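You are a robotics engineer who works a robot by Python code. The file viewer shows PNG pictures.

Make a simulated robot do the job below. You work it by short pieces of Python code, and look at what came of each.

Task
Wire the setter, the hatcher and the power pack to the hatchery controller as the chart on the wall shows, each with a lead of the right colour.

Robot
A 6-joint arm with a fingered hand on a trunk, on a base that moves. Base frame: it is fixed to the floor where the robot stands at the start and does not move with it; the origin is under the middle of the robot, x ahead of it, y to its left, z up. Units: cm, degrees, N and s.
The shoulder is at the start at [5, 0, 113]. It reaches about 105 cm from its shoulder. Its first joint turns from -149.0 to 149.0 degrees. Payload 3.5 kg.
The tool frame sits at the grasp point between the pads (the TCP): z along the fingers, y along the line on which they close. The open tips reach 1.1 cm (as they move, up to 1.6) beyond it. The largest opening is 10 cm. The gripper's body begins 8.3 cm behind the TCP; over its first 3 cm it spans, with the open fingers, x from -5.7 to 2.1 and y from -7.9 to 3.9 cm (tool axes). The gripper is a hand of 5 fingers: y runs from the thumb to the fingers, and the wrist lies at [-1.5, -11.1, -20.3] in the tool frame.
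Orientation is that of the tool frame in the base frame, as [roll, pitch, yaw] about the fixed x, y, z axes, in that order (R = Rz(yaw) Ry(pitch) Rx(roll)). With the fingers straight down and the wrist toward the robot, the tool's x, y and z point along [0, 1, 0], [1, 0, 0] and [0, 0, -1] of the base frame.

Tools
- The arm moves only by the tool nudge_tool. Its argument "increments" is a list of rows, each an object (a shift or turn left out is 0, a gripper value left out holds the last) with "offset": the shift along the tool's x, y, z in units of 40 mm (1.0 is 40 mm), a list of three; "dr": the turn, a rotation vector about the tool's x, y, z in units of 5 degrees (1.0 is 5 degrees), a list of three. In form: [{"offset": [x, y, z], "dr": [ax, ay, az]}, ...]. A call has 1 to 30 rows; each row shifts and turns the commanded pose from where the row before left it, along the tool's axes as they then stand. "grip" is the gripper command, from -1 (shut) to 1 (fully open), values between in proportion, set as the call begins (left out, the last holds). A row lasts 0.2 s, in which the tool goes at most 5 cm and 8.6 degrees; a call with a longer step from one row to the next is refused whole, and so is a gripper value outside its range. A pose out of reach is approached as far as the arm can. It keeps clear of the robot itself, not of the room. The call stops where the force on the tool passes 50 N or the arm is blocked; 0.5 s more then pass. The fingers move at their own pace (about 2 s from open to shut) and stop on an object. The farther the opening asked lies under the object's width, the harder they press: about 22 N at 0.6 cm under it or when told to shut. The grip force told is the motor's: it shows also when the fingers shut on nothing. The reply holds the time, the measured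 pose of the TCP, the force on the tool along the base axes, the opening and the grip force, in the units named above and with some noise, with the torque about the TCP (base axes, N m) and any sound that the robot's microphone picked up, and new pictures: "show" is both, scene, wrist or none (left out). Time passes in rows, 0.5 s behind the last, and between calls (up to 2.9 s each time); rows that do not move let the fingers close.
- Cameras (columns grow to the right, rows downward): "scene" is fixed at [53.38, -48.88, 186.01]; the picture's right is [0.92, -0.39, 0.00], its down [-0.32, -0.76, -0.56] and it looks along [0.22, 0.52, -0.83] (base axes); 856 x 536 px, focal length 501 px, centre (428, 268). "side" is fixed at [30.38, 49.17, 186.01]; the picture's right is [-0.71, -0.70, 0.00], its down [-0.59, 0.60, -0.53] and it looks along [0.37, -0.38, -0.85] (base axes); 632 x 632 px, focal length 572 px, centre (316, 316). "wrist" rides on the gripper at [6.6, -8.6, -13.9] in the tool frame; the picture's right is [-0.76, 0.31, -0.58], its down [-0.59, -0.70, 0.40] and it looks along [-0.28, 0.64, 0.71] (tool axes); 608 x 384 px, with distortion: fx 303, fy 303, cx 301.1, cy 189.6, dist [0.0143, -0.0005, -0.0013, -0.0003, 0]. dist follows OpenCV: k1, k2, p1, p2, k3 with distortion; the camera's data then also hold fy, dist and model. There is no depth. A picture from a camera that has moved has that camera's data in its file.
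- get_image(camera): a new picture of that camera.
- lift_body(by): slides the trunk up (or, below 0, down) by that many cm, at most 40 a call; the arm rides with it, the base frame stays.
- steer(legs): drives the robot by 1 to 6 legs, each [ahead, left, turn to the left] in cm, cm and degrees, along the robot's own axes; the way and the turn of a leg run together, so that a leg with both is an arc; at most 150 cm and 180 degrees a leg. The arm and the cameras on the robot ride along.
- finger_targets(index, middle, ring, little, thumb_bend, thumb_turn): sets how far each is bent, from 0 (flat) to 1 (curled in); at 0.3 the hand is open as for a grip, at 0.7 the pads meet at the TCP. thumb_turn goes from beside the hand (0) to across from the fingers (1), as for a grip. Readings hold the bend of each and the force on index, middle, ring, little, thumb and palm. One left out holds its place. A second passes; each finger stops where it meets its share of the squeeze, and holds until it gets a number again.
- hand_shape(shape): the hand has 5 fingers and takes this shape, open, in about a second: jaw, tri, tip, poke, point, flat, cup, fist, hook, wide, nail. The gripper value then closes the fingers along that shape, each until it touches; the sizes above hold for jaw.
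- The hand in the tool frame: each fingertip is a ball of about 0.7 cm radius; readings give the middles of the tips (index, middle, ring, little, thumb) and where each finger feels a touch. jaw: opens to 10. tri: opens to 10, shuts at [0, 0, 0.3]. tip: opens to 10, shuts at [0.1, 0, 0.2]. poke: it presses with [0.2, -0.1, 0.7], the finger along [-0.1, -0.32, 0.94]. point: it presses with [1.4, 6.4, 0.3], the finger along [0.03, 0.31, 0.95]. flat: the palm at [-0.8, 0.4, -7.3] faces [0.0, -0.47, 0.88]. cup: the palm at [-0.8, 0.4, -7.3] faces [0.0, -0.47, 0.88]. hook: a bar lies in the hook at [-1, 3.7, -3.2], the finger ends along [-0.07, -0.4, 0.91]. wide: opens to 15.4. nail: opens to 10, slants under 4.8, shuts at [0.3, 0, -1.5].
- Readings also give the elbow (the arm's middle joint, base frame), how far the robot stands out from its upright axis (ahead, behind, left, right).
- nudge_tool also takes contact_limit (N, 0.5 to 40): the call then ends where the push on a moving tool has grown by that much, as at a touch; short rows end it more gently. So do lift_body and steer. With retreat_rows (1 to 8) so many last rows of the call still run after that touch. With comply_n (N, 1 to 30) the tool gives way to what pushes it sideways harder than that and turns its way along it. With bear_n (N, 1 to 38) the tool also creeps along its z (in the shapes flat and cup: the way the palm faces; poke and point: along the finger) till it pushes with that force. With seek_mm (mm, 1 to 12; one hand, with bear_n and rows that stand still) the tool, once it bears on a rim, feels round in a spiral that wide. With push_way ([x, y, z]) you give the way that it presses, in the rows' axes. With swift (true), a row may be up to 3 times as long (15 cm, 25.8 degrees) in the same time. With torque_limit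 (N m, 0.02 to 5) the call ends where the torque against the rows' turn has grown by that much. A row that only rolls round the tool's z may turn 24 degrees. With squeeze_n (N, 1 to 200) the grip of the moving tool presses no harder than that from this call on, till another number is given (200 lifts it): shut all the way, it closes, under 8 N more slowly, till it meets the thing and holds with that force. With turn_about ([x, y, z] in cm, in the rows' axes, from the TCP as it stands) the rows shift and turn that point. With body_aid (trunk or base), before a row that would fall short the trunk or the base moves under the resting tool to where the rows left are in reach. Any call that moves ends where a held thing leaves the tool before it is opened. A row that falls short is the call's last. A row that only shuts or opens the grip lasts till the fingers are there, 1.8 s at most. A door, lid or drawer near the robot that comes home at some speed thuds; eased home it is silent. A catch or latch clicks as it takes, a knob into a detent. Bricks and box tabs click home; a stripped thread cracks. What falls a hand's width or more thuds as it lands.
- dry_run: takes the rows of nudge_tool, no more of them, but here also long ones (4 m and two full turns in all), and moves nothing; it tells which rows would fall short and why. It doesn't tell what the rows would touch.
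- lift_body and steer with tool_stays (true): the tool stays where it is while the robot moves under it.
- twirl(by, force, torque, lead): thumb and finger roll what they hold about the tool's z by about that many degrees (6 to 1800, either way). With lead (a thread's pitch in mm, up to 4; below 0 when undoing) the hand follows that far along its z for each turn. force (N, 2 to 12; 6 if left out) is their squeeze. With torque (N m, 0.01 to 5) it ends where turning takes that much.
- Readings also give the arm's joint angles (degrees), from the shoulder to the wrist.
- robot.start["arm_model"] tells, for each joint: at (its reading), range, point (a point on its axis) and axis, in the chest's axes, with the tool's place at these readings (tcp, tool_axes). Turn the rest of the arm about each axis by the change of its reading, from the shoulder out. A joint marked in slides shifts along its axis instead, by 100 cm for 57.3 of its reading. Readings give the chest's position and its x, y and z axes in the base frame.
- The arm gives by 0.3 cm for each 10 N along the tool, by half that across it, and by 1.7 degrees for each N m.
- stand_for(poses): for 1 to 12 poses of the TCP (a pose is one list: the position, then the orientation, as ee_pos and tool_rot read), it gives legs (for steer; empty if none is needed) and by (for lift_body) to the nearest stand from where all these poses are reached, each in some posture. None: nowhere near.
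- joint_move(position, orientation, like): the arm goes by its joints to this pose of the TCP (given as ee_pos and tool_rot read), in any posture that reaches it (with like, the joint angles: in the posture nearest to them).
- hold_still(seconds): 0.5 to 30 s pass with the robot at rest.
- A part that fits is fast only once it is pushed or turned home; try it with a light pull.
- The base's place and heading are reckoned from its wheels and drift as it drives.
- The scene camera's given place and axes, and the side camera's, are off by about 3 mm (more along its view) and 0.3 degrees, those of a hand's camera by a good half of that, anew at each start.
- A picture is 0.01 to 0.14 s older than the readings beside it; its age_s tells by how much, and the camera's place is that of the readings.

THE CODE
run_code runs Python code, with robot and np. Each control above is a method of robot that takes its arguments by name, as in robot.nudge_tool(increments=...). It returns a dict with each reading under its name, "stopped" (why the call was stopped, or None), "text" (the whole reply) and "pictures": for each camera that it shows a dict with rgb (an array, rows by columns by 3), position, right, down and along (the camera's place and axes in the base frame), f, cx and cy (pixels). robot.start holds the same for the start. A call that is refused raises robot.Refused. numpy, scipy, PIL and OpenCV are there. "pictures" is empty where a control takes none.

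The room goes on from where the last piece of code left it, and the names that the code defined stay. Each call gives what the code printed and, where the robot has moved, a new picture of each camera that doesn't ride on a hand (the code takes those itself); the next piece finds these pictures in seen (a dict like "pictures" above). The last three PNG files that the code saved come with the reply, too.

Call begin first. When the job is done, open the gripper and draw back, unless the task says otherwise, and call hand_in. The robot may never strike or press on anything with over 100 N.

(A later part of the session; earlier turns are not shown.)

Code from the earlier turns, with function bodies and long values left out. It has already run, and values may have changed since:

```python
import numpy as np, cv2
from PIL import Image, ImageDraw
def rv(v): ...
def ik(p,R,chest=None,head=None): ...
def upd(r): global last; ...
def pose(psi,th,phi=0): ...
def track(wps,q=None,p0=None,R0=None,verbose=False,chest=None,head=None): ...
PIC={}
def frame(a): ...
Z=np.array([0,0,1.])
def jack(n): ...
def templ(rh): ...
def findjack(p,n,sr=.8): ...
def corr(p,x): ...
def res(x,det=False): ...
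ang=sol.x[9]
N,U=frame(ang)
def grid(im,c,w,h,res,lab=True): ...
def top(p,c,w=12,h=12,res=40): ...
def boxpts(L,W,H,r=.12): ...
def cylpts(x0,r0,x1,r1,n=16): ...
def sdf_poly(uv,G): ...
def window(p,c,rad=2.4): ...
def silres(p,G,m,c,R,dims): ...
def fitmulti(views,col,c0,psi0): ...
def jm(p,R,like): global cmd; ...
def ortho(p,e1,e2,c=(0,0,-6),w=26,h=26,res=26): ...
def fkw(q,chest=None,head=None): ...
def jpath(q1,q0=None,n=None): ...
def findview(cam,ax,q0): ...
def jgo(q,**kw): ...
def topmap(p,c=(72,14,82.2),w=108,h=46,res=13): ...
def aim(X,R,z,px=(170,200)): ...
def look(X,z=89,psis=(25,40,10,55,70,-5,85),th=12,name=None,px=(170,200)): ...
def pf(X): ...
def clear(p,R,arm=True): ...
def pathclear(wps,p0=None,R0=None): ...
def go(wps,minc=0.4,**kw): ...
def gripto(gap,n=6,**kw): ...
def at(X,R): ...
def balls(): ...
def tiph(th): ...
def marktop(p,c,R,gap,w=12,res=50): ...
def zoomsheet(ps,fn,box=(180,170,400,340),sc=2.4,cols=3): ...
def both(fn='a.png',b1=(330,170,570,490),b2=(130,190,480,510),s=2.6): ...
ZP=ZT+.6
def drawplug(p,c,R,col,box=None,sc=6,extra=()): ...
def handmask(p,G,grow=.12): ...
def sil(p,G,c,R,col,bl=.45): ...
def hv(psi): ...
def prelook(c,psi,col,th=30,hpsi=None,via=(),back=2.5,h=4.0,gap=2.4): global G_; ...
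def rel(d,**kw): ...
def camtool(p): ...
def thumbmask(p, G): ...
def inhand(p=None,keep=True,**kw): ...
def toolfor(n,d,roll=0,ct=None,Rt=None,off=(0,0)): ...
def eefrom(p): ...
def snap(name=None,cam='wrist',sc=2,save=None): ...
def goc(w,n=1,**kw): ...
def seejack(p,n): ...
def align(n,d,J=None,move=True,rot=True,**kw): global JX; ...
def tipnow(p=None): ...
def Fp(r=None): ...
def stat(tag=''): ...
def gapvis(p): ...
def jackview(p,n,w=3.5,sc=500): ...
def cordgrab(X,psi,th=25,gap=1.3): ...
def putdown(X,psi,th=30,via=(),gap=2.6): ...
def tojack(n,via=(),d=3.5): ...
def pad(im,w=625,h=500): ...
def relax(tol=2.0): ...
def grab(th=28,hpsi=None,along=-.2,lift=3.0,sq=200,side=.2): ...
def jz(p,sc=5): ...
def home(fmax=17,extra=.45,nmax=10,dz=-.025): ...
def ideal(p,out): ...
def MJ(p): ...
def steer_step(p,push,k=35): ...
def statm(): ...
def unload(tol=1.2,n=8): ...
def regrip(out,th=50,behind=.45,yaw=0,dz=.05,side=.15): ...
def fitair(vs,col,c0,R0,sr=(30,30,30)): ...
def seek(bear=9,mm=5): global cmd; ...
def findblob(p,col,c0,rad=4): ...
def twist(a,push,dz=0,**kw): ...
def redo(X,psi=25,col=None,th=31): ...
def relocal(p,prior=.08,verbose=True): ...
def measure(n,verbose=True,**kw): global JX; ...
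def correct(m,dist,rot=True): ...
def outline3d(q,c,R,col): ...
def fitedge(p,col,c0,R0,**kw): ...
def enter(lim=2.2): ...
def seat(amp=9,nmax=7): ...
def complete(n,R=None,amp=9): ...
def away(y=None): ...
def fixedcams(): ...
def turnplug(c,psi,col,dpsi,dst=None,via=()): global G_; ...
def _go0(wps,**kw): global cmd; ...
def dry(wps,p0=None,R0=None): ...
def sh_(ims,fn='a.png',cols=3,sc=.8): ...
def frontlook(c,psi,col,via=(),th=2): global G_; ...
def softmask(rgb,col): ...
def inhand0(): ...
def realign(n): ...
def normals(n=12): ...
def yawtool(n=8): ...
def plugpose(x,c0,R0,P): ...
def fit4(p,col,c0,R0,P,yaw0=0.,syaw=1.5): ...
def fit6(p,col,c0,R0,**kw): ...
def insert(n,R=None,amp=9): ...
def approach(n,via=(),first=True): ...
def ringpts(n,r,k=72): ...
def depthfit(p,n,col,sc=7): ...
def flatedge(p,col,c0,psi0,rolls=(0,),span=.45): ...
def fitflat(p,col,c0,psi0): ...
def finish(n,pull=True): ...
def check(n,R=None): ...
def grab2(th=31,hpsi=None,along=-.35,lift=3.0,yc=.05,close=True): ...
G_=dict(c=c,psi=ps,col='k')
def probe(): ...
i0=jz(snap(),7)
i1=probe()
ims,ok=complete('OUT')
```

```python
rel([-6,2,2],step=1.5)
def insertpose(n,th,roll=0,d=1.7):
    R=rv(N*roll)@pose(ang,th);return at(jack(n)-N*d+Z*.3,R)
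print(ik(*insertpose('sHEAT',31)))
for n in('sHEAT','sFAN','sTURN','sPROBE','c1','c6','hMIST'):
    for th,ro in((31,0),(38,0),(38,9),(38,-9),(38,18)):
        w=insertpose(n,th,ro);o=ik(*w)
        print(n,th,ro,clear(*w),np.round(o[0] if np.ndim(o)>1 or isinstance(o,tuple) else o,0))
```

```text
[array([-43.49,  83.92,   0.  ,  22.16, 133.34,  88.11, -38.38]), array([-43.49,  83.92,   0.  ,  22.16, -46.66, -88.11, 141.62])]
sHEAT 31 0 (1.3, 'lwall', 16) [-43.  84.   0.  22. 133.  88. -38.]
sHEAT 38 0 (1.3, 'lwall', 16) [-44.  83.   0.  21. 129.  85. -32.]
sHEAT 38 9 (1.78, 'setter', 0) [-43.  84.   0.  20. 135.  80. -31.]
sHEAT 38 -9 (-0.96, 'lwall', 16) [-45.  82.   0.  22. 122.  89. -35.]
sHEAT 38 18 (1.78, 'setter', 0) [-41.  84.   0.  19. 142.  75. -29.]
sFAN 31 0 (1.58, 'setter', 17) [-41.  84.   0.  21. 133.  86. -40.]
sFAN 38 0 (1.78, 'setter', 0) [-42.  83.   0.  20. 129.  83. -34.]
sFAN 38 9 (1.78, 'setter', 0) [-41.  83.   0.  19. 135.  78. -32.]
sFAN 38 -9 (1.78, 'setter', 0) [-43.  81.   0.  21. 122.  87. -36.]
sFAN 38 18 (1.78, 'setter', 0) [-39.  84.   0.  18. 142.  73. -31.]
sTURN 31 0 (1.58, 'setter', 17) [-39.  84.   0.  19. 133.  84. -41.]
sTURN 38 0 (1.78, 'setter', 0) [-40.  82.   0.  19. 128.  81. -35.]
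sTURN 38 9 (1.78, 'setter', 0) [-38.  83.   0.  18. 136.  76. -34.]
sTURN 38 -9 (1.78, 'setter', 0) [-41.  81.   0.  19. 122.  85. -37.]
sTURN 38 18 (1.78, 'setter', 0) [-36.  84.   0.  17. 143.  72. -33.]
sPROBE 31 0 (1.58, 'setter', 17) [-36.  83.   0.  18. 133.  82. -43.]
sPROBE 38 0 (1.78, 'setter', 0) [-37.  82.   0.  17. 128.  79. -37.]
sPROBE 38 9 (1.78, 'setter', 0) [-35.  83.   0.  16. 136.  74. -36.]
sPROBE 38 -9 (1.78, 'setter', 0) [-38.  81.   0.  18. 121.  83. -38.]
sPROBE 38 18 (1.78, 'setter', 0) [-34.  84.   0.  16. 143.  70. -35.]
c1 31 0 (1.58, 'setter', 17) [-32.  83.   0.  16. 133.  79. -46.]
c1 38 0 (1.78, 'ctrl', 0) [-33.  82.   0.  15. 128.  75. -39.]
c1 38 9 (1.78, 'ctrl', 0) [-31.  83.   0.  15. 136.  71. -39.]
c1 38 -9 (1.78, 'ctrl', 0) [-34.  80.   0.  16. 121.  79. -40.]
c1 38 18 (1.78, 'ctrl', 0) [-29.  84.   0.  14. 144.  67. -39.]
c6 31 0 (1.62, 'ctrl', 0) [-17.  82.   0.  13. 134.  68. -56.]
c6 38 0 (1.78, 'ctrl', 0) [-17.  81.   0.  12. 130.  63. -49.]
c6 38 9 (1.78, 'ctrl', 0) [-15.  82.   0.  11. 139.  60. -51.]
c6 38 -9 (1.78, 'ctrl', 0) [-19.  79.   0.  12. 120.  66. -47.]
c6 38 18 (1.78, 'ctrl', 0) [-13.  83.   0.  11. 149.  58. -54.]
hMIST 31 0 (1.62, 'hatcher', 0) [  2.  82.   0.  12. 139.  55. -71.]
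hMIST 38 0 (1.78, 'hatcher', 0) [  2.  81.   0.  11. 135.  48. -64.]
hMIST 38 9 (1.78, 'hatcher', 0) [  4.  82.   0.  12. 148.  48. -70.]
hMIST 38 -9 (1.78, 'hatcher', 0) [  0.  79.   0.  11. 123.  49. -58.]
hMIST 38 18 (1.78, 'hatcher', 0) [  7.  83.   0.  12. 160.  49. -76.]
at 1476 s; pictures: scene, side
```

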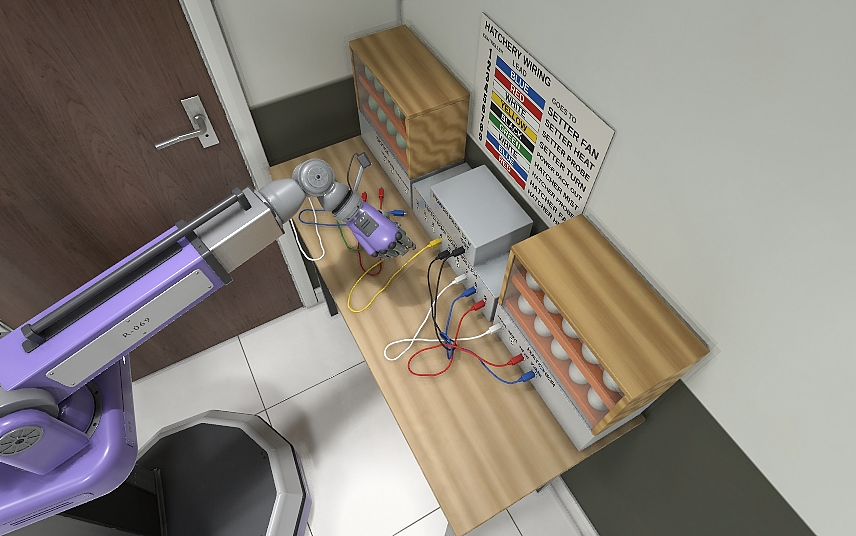

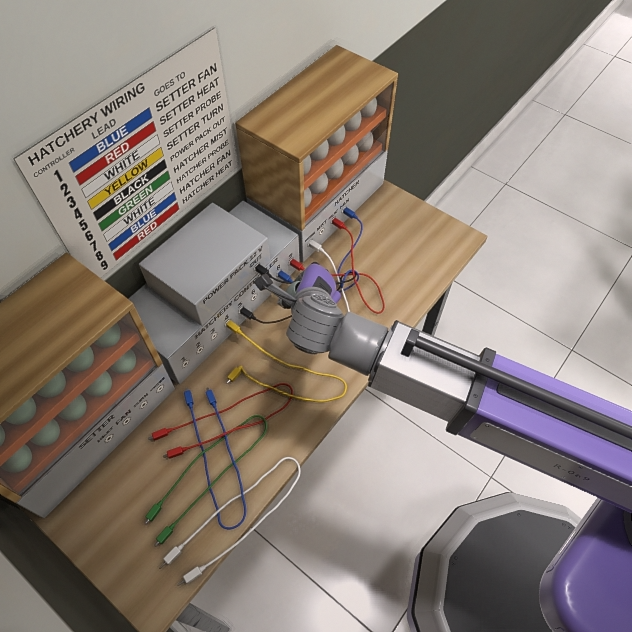

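```python
p1=look([70,33,82.3],z=96,psis=(55,70,40,85),name='L1',px=(170,190))
a=top(p1,(68,36,82.4),w=44,h=32,res=30);Image.fromarray(a).save('a.png')
p2=look([62,40,82.3],z=96,psis=(70,85,55,40),name='L2',px=(170,190))
Image.fromarray(top(p2,(68,36,82.4),w=44,h=32,res=30)).save('b.png')
```

```text
at 1481 s; pictures: scene, side, a.png, b.png
```

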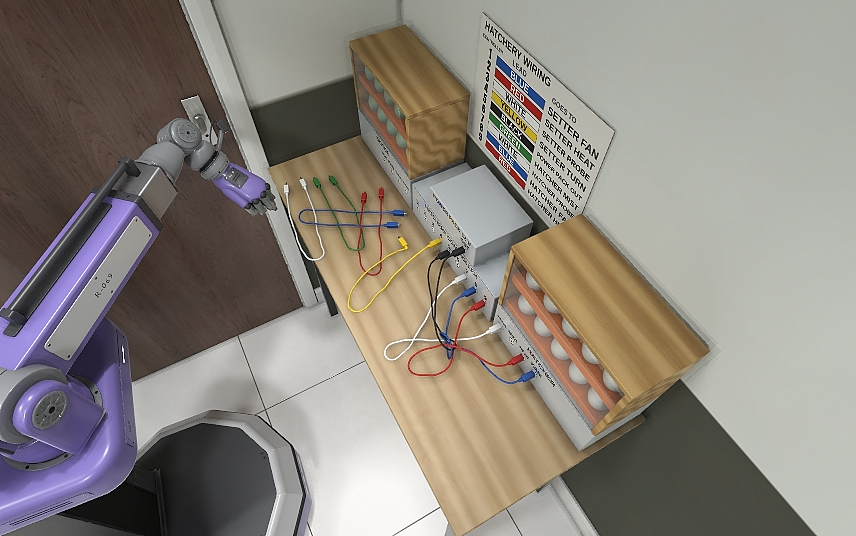

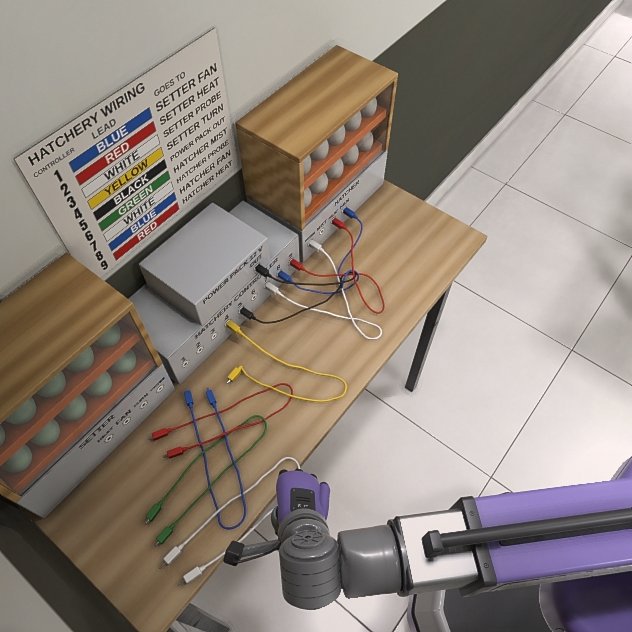

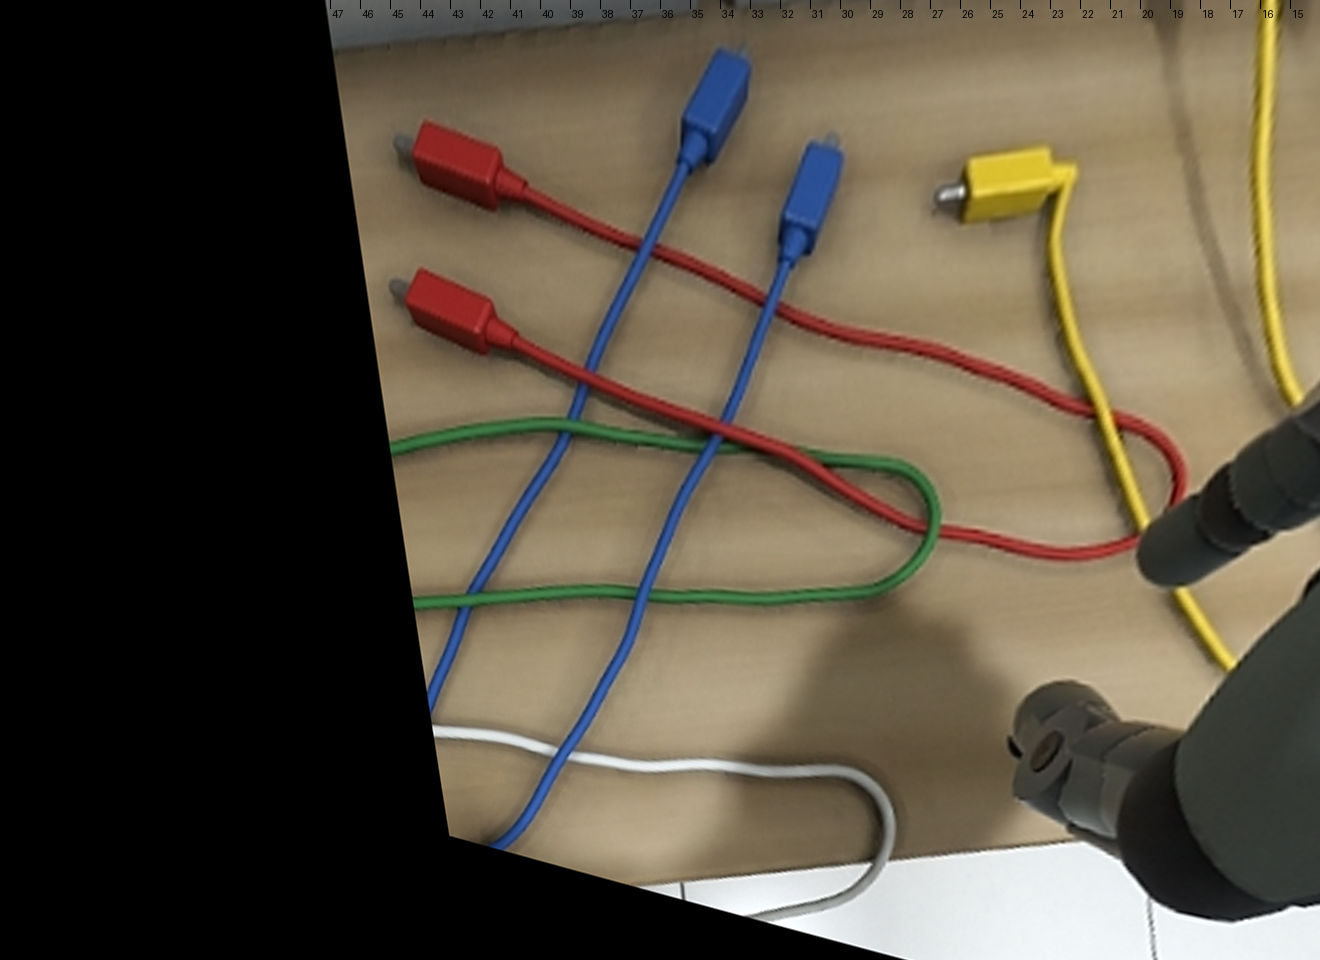

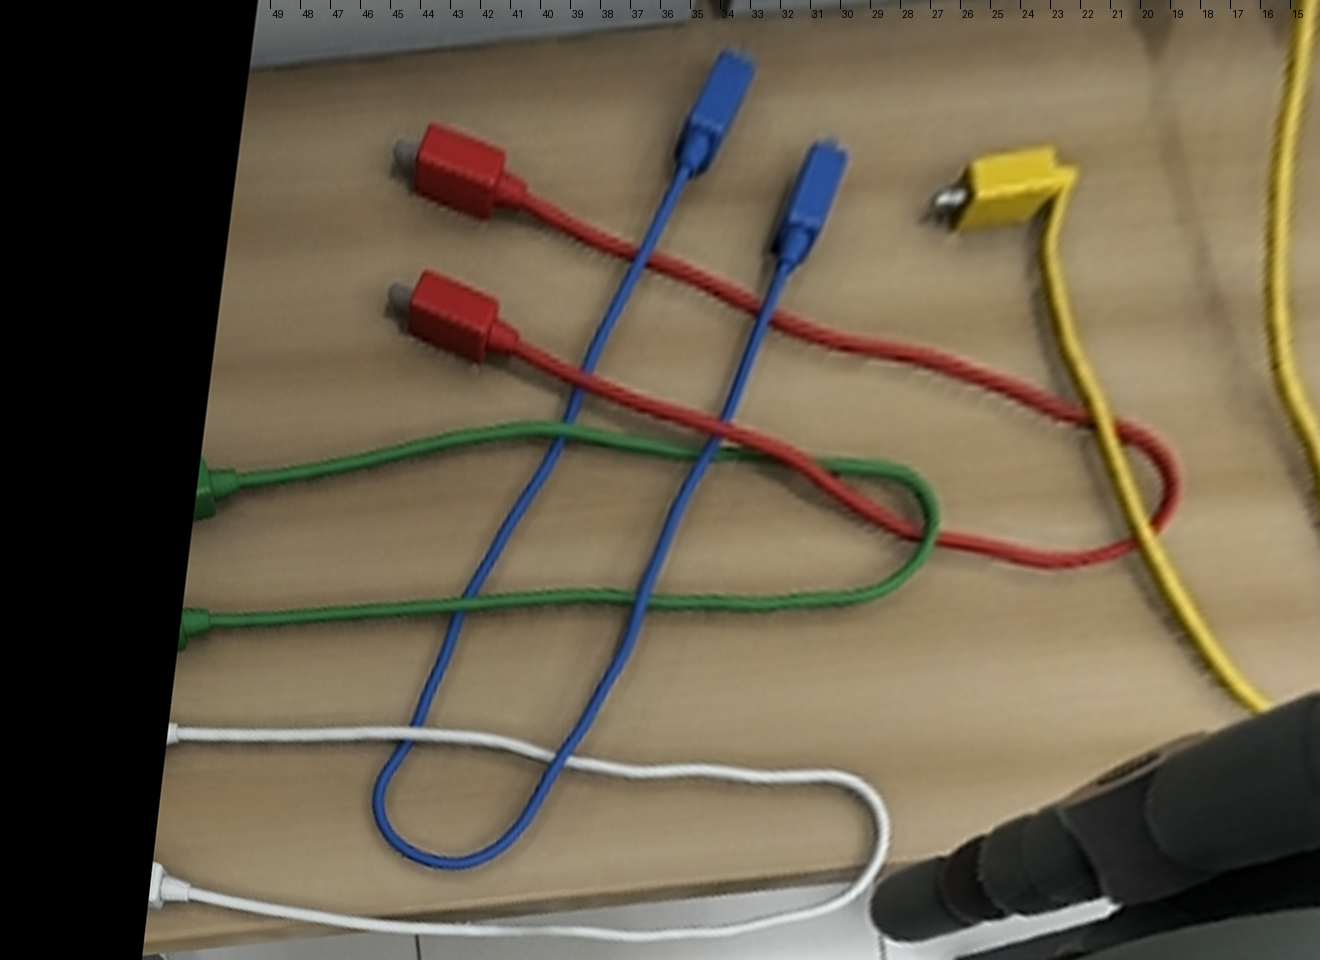

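```python
im=prelook([73,42.7],63,'r',th=6,back=3.5,via=[at([62,36,95],pose(63,10))])
ims=grab2(th=6,along=0,lift=1.1);sh_(ims,cols=3,sc=.7)
r=go([at([71.2,38.5,84.1],pose(66,6)),at([69.2,34.5,84.1],pose(68,6)),at([66.7,31.3,83.9],pose(80,6))],step=.7,astep=3,quiet=True,contact_limit=3)
upd(robot.hold_still(seconds=.5));p=snap(save='b.png');both('c.png',b1=(270,160,430,320),b2=(130,370,330,530),s=4)
```

```text
plug [73.28 42.96 82.68] 65.4 err 0.0069 gap 2.45 [-0.02, 1.92, 0.42] [0.02, -1.96, 0.21]
centring -0.10689271756923402 0.09384218359495776 psi 66.0 -5.3
down [82.71 82.98] [0.0, 0.0, 0.0, 0.0, 2.6, 0.0] [0.22, 0.08, 2.73] [None, None, None, None, [-0.56, -2.04, 1.04]]
t 1497.9 pos [73.23, 42.59, 83.12] rot [-179.6, -6.1, 65.4] F [-0.2, 0.0, 0.2] gap 1.43 gf 22.6 ff [18.5, 0.0, 0.0, 0.1, 18.8, 0.0] q [-37.8, 82.3, 0.0, 13.9, -33.4, -62.7, 74.9]   
in hand [0.11 0.15 0.55] yaw 2.3 err 0.0139
lifted 1.43 21.6 [0.13, 1.34, 0.34] [0.11, -0.83, 0.18]
at 1506 s; pictures: scene, side, a.png, b.png, c.png
```

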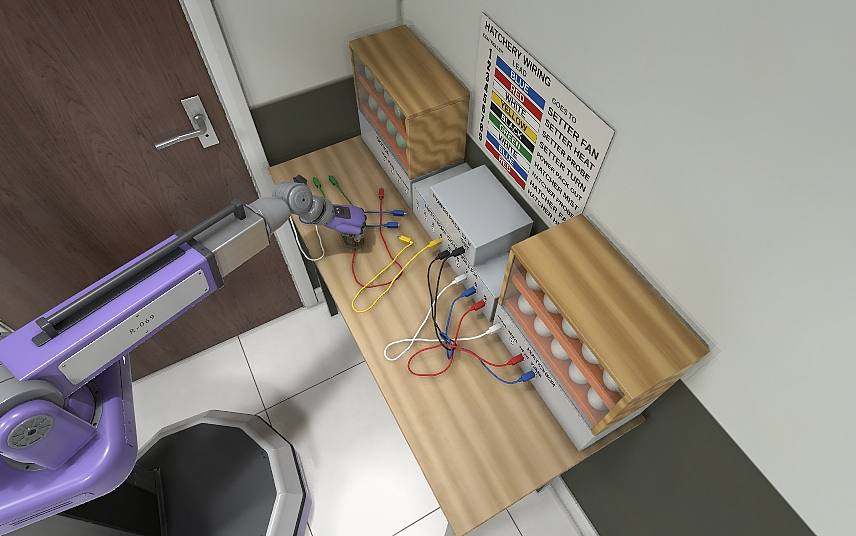

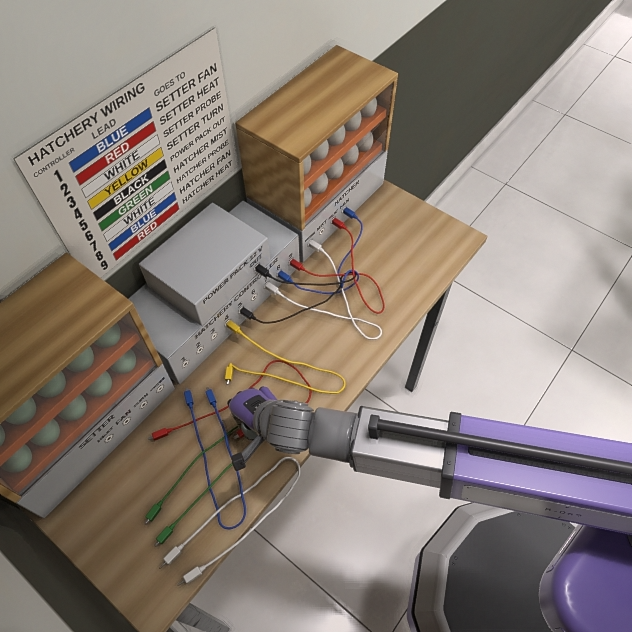

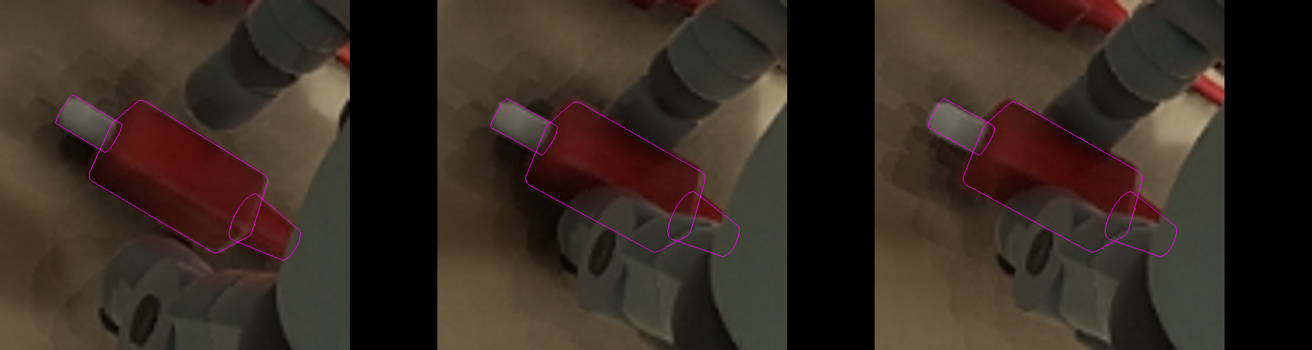

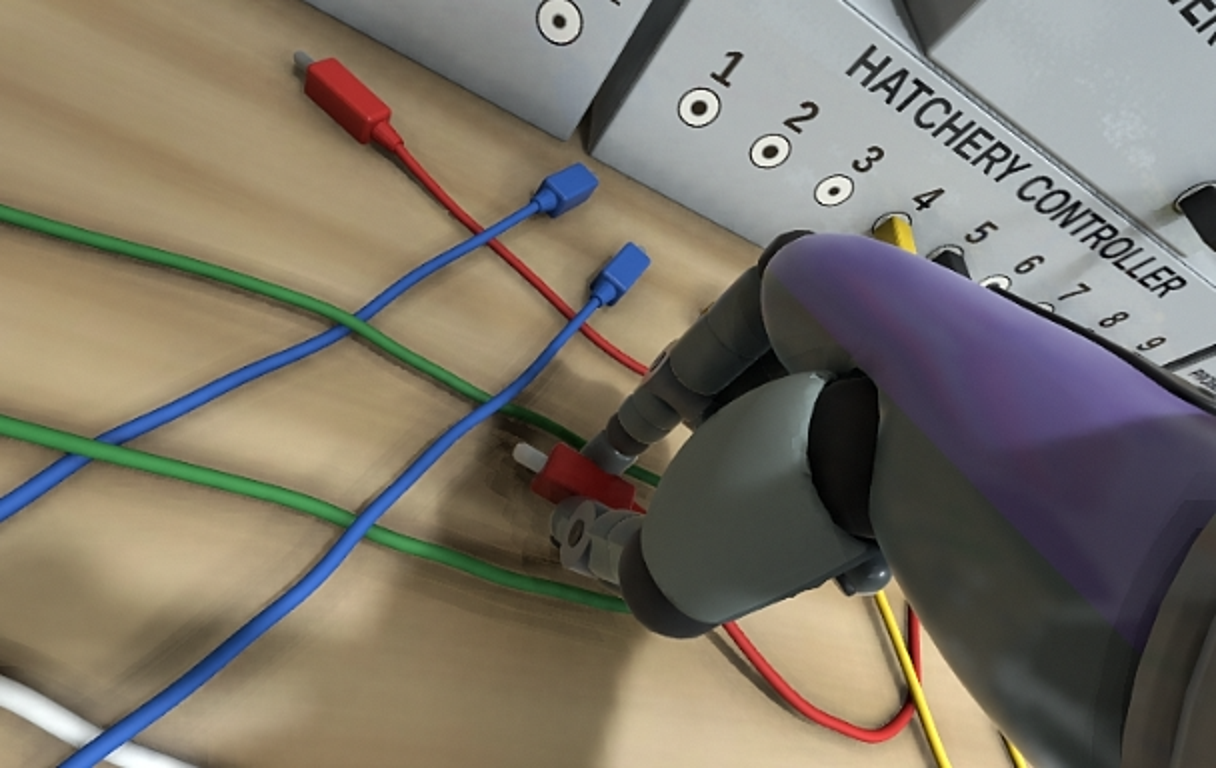

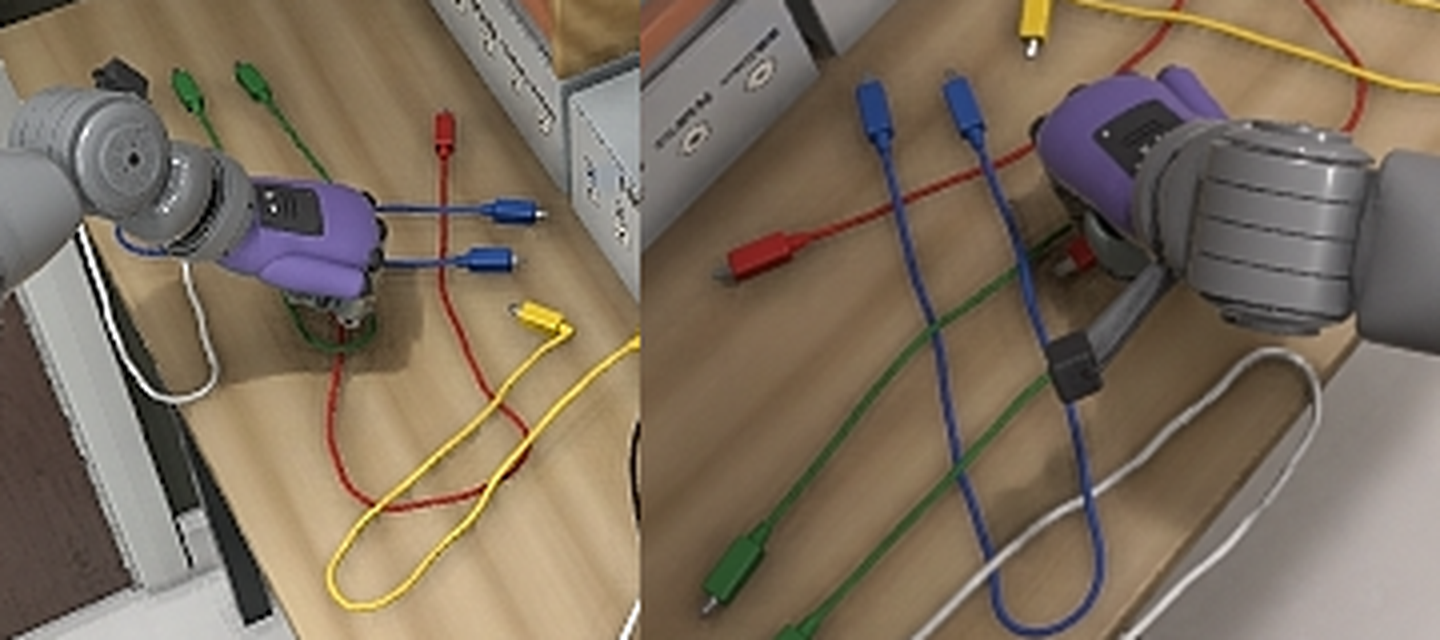

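```python
r=rel([-.2,0,-.95],step=.15,contact_limit=2.2);print(balls()[:,2],r['stopped'])
gripto(2.0,n=6);rel([0,0,5],step=1);upd(robot.hold_still(seconds=.5));p=snap(save='b.png')
c=np.array([77,31,ZP])
for th in(6,15,25,31):
  for h in(-20,-10,0):
    w=[at(c-hv(h)*3.5+Z*4,pose(h,th)),at(c+Z*.3,pose(h,th))];t=track(w);print(th,h,round(t[0],1),np.round(t[2],0),pathclear(w))
for th in(6,20,31):
  for h in(-60,-50,-40,-30):
    w=[at([70,26,88],pose(-10,th)),at([61,22,83],pose(h,th))];t=track(w);print('park',th,h,round(t[0],1),np.round(t[2],0),pathclear(w))
```

```text
[83.05 83.16] None
6 -20 -5.7 [ -30.   83.    0.   21.  -28. -108.  139.] (-2.0, 'setter', 17)
6 -10 -2.6 [ -31.   83.    0.   20.  -31. -104.  131.] (-2.0, 'setter', 17)
6 0 0.7 [-32.  83.   0.  19. -34. -98. 123.] (-0.98, 'setter', 17)
15 -20 -2.5 [ -32.   83.    0.   20.  -33. -104.  145.] (-1.3, 'setter', 17)
15 -10 1.2 [-33.  83.   0.  19. -36. -99. 137.] (0.04, 'setter', 17)
15 0 5.1 [-33.  82.   0.  17. -38. -93. 130.] (1.54, 'setter', 17)
25 -20 0.5 [ -34.   82.    0.   19.  -39. -100.  152.] (1.29, 'setter', 17)
25 -10 4.9 [-34.  81.   0.  17. -42. -94. 145.] (1.59, 'table', 10)
25 0 9.4 [-34.  81.   0.  16. -43. -87. 138.] (1.59, 'table', 10)
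31 -20 2.0 [-35.  81.   0.  18. -43. -98. 156.] (1.47, 'table', 10)
31 -10 6.8 [-35.  80.   0.  17. -46. -91. 150.] (1.47, 'table', 10)
31 0 11.6 [-35.  80.   0.  15. -47. -83. 143.] (1.47, 'table', 10)
park 6 -60 -4.0 [ -26.   82.    0.   13.   -8. -119.  176.] (1.84, 'table', 0)
park 6 -50 -2.0 [ -27.   82.    0.   13.  -14. -117.  167.] (1.84, 'table', 0)
park 6 -40 0.6 [ -28.   82.    0.   12.  -19. -114.  158.] (1.84, 'table', 0)
park 6 -30 3.9 [ -30.   82.    0.   11.  -24. -111.  149.] (1.84, 'table', 0)
park 20 -60 -11.0 [ -30.   81.    0.   13.  -18. -118.  183.] (1.7, 'table', 10)
park 20 -50 -2.3 [ -31.   81.    0.   12.  -24. -115.  174.] (1.7, 'table', 10)
park 20 -40 3.9 [ -32.   81.    0.   11.  -28. -111.  166.] (1.7, 'table', 10)
park 20 -30 8.6 [ -33.   80.    0.   10.  -32. -106.  158.] (1.7, 'table', 10)
park 31 -60 -16.4 [ -32.   80.    0.   14.  -26. -119.  188.] (1.49, 'table', 10)
park 31 -50 -8.4 [ -34.   79.    0.   12.  -31. -115.  180.] (1.49, 'table', 10)
park 31 -40 -1.0 [ -35.   79.    0.   11.  -36. -109.  173.] (1.49, 'table', 10)
park 31 -30 6.0 [ -36.   78.    0.   10.  -40. -104.  166.] (1.49, 'table', 10)
at 1511 s; pictures: scene, side, b.png
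```

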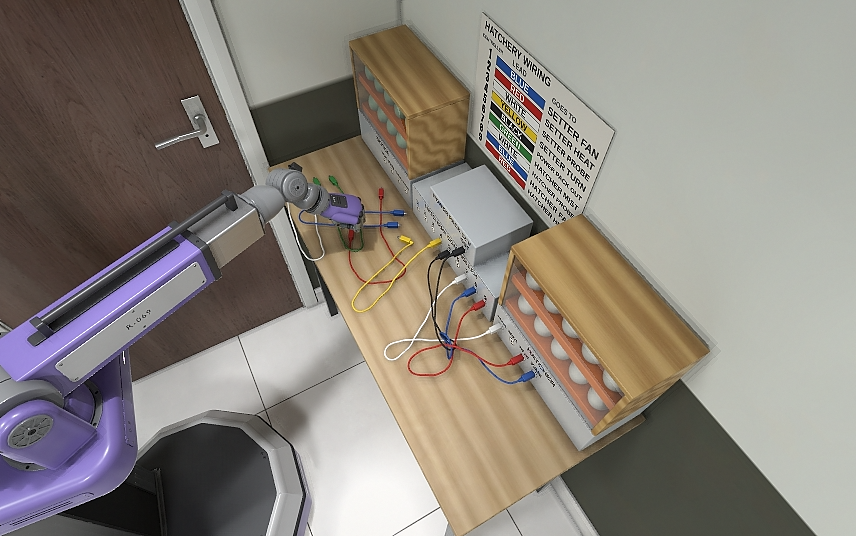

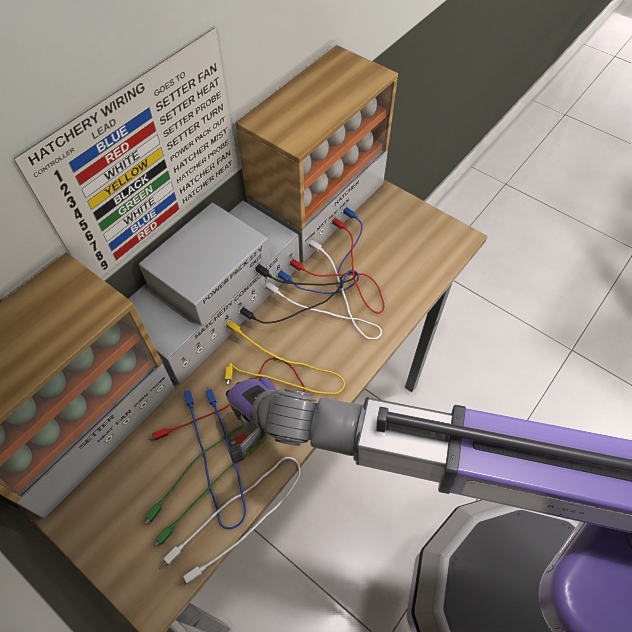

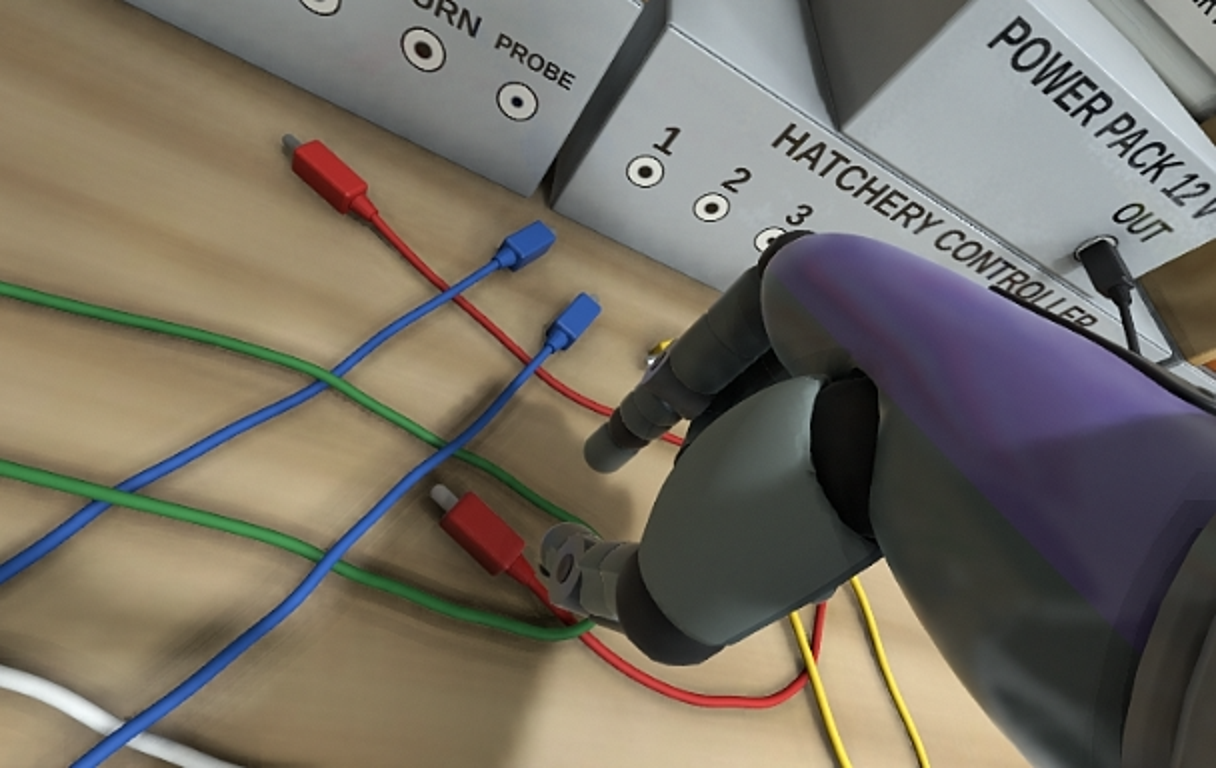

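```python
im=prelook([77.2,31],-20,'b',th=25,hpsi=-12,back=3.5,via=[at([69,30,90],pose(35,20))])
s=snap('ts','scene');a=top(s,(66,24,82.5),w=30,h=28,res=22)
s=snap('td','side');b=top(s,(66,24,82.5),w=30,h=28,res=22)
Image.fromarray(np.hstack([a,b])).save('a.png');sh_([im,PIC['pre']],'b.png',cols=2,sc=1)
```

```text
plug [77.3  31.2  82.68] -20.9 err 0.0086 gap 2.69 [-0.03, 1.96, 0.38] [0.02, -1.98, 0.29]
at 1516 s; pictures: scene, side, a.png, b.png
```

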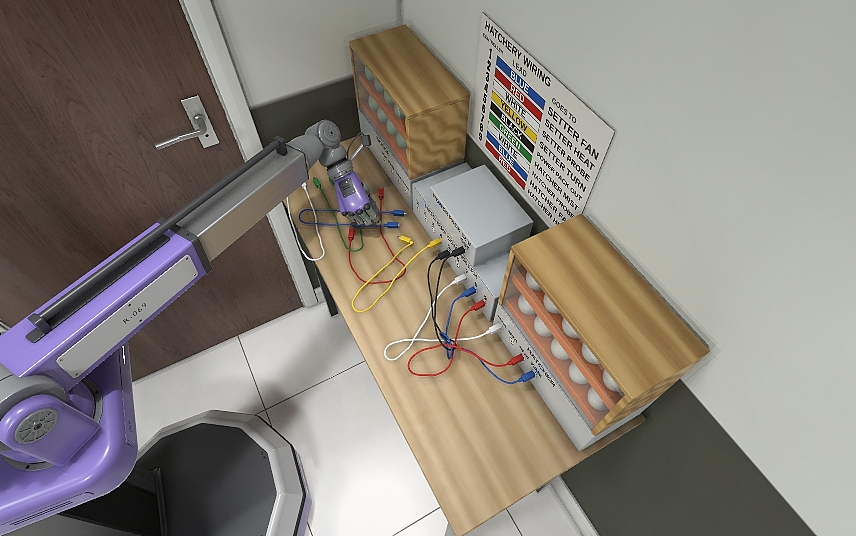

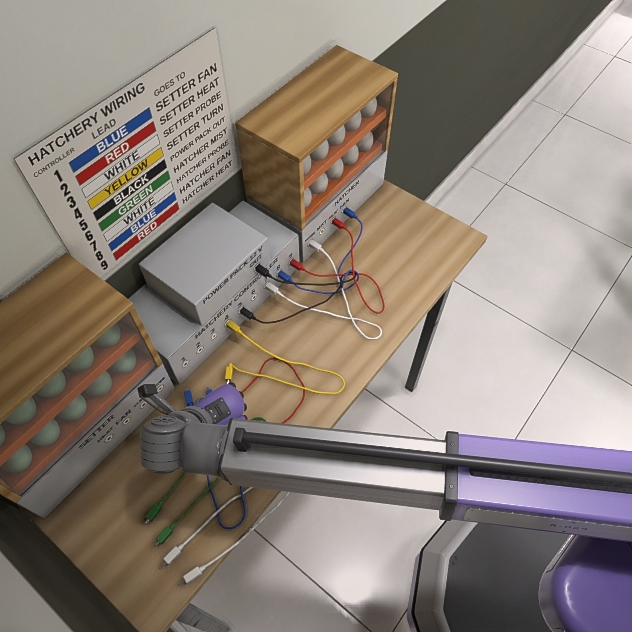

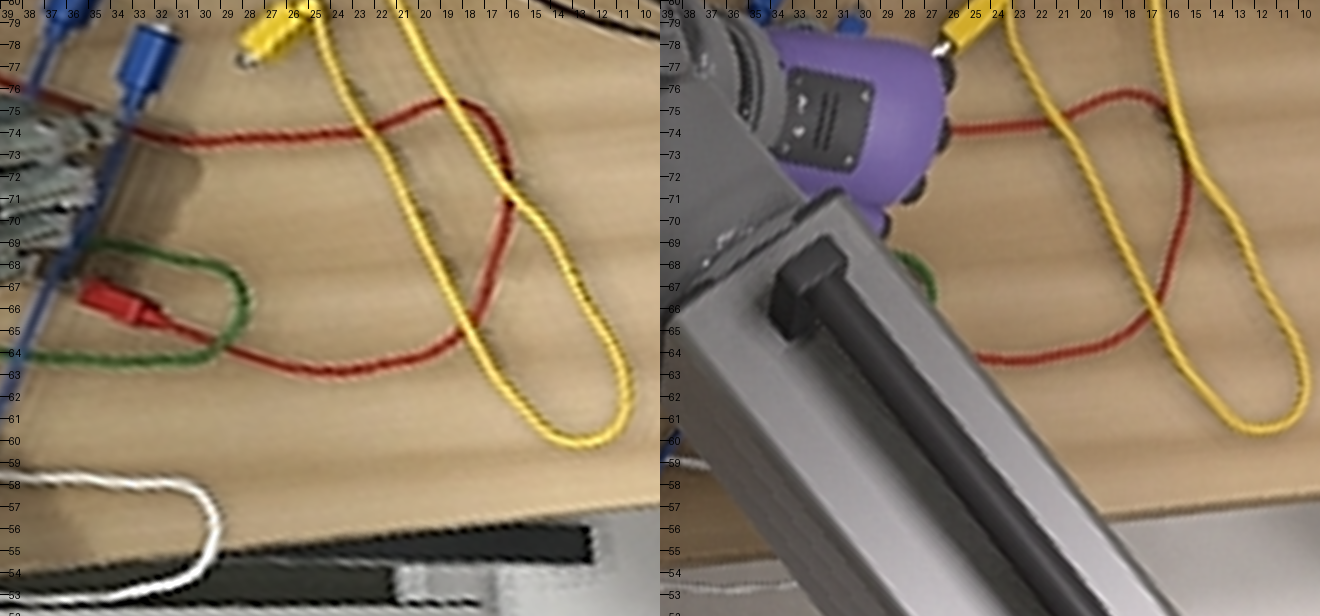

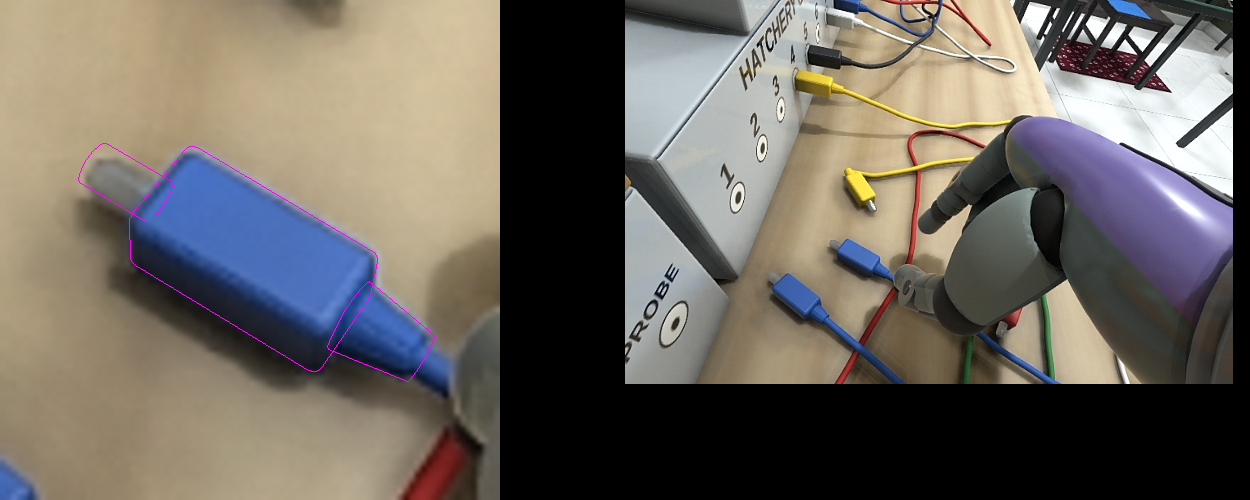

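```python
ims=grab2(th=25,hpsi=-13,along=-.1,lift=4);sh_(ims,cols=3,sc=.7)
w=[at([70,26,90],pose(-20,25)),at([62,21,89],pose(-32,25)),at([61.5,20,85.5],pose(-32,25)),at([66.8,21.8,84.6],pose(-20,25))]
t=track(w);print(t[0],t[1])
r=go(w,step=1.2,astep=4,quiet=True,contact_limit=3)
upd(robot.hold_still(seconds=.5));p=snap(save='b.png');both('c.png',b1=(270,160,430,320),b2=(130,370,330,530),s=4)
```

```text
centring 0.19839292081856671 0.12082733761724206 psi -19.8 -5.3
down [82.98 83.11] [0.0, 0.1, 0.0, 0.0, 3.1, 0.0] [-1.1, 0.16, 3.35] [None, None, None, None, [-0.5, -2.07, 1.27]]
t 1529.1 pos [77.25, 31.18, 83.23] rot [-179.6, -24.7, -13.1] F [0.1, 0.1, 1.4] gap 0.97 gf 9.4 ff [9.5, 0.0, 0.0, 0.0, 10.0, 0.0] q [-34.1, 81.5, 0.0, 17.9, -40.9, -95.7, 146.6]   
in hand [ 0.05 -0.08  0.43] yaw 4.6 err 0.0091
lifted 0.86 9.9 [0.13, 1.31, 0.31] [0.24, -0.96, 0.2]
5.3 3.3
at 1544 s; pictures: scene, side, a.png, b.png, c.png
```

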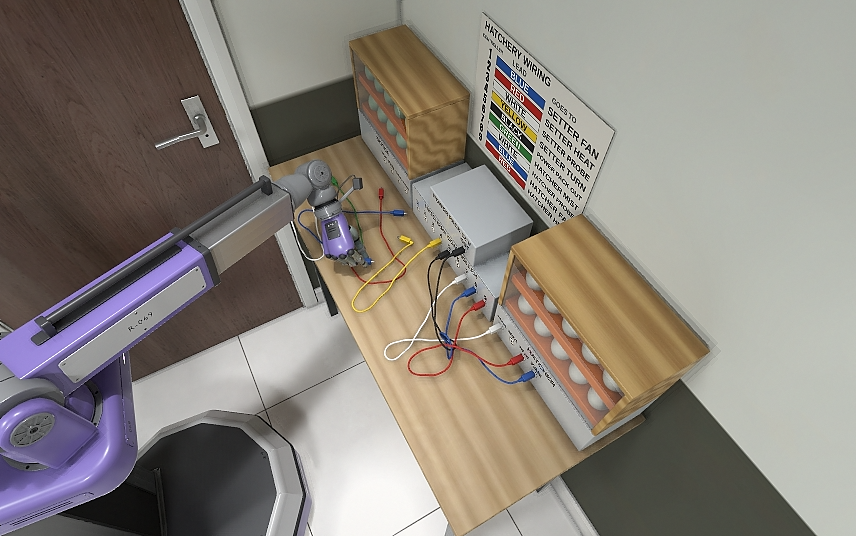

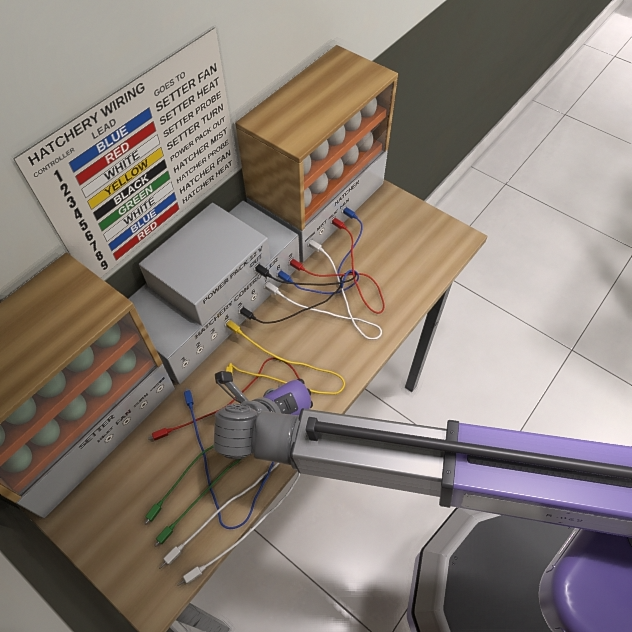

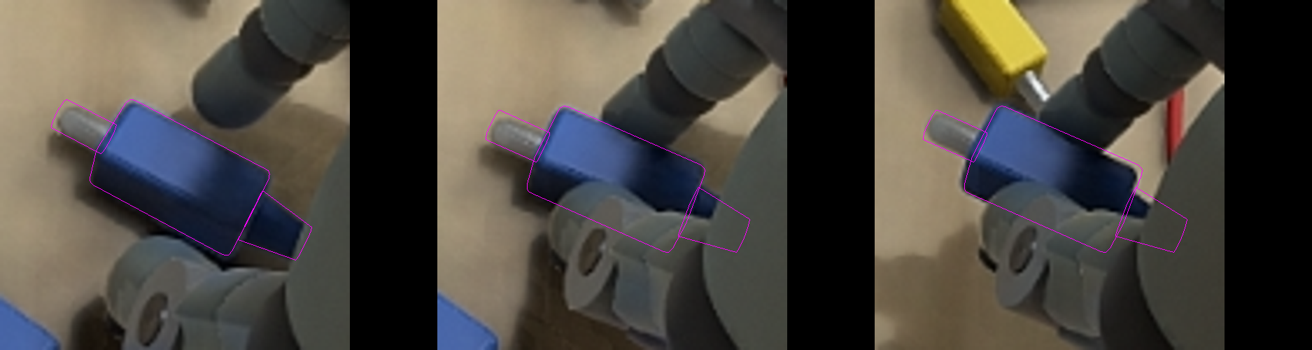

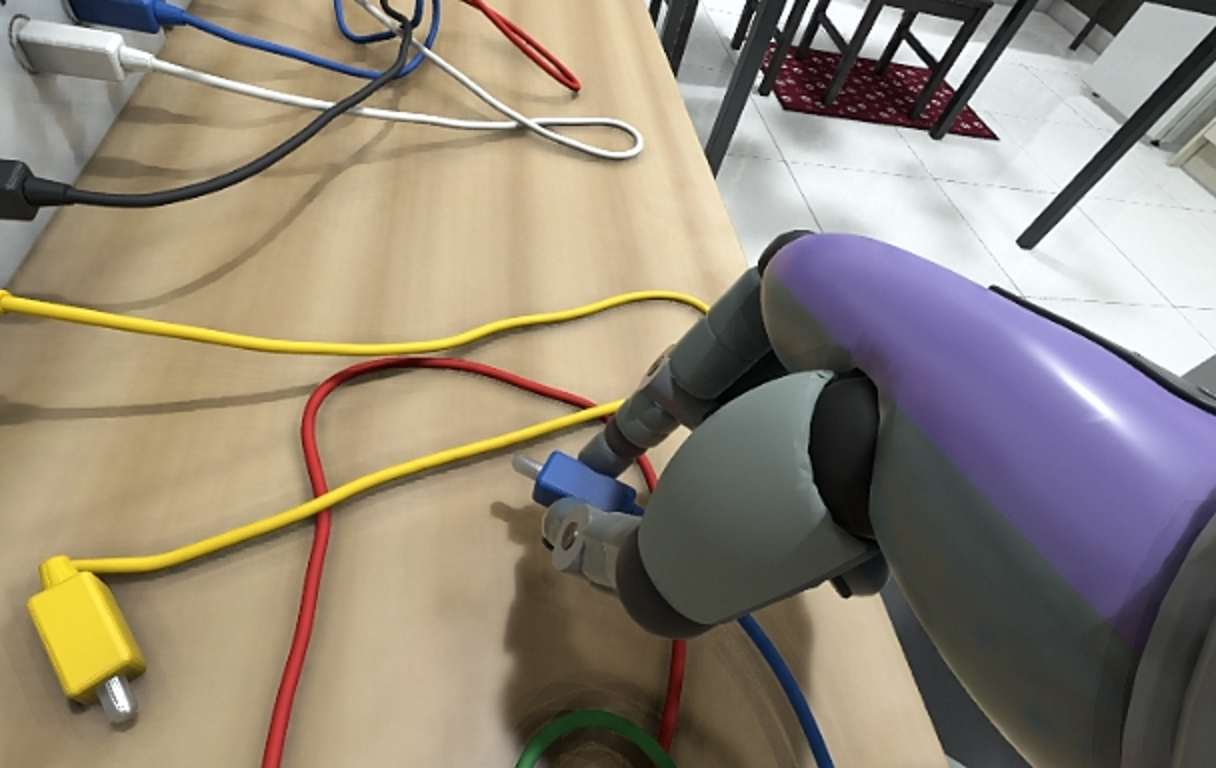

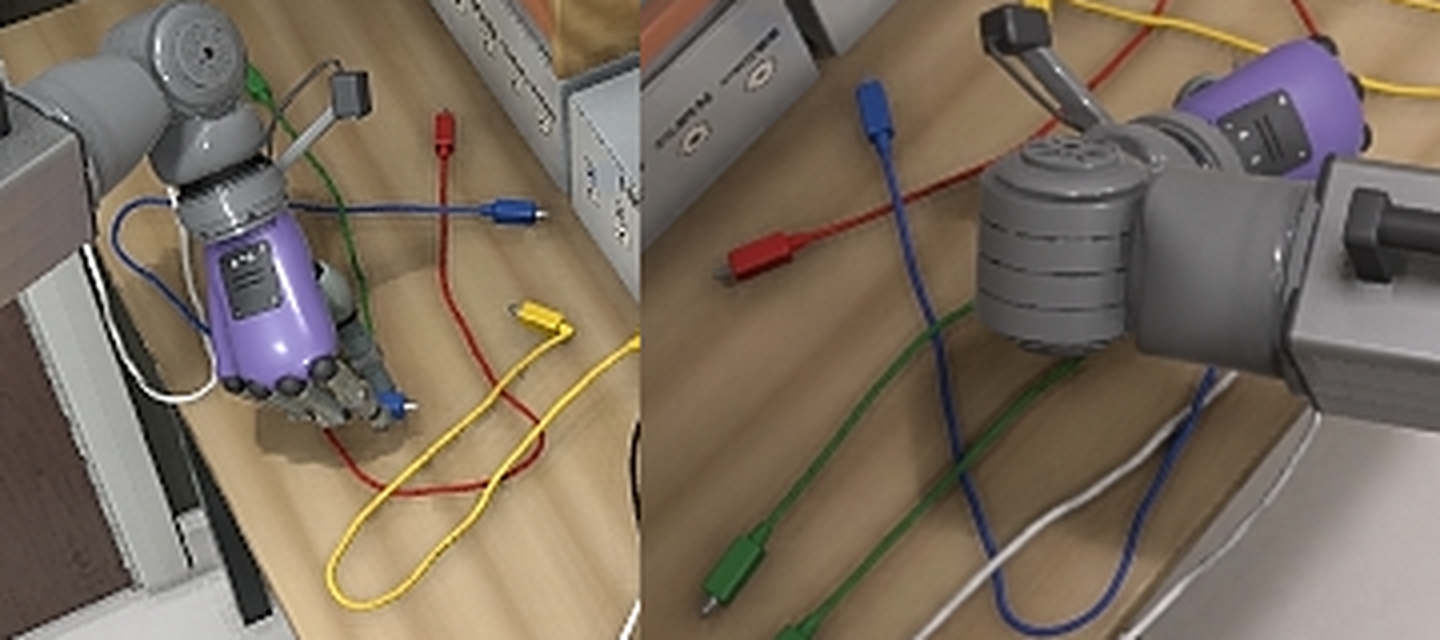

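```python
putdown([67.6,22.2],-18,25,gap=2.6)
go([at([66,30,92],pose(30,20)),at([62,42,91],pose(80,25))],quiet=True);upd(robot.hold_still(seconds=.5));p=snap(save='b.png')
s=snap('ts','scene');a=top(s,(68,36,82.5),w=56,h=32,res=14)
s=snap('td','side');b=top(s,(68,36,82.5),w=56,h=32,res=14)
Image.fromarray(np.hstack([a,b])).save('a.png')
```

```text
down [83.27 83.3 ] False
at 1555 s; pictures: scene, side, b.png, a.png
```

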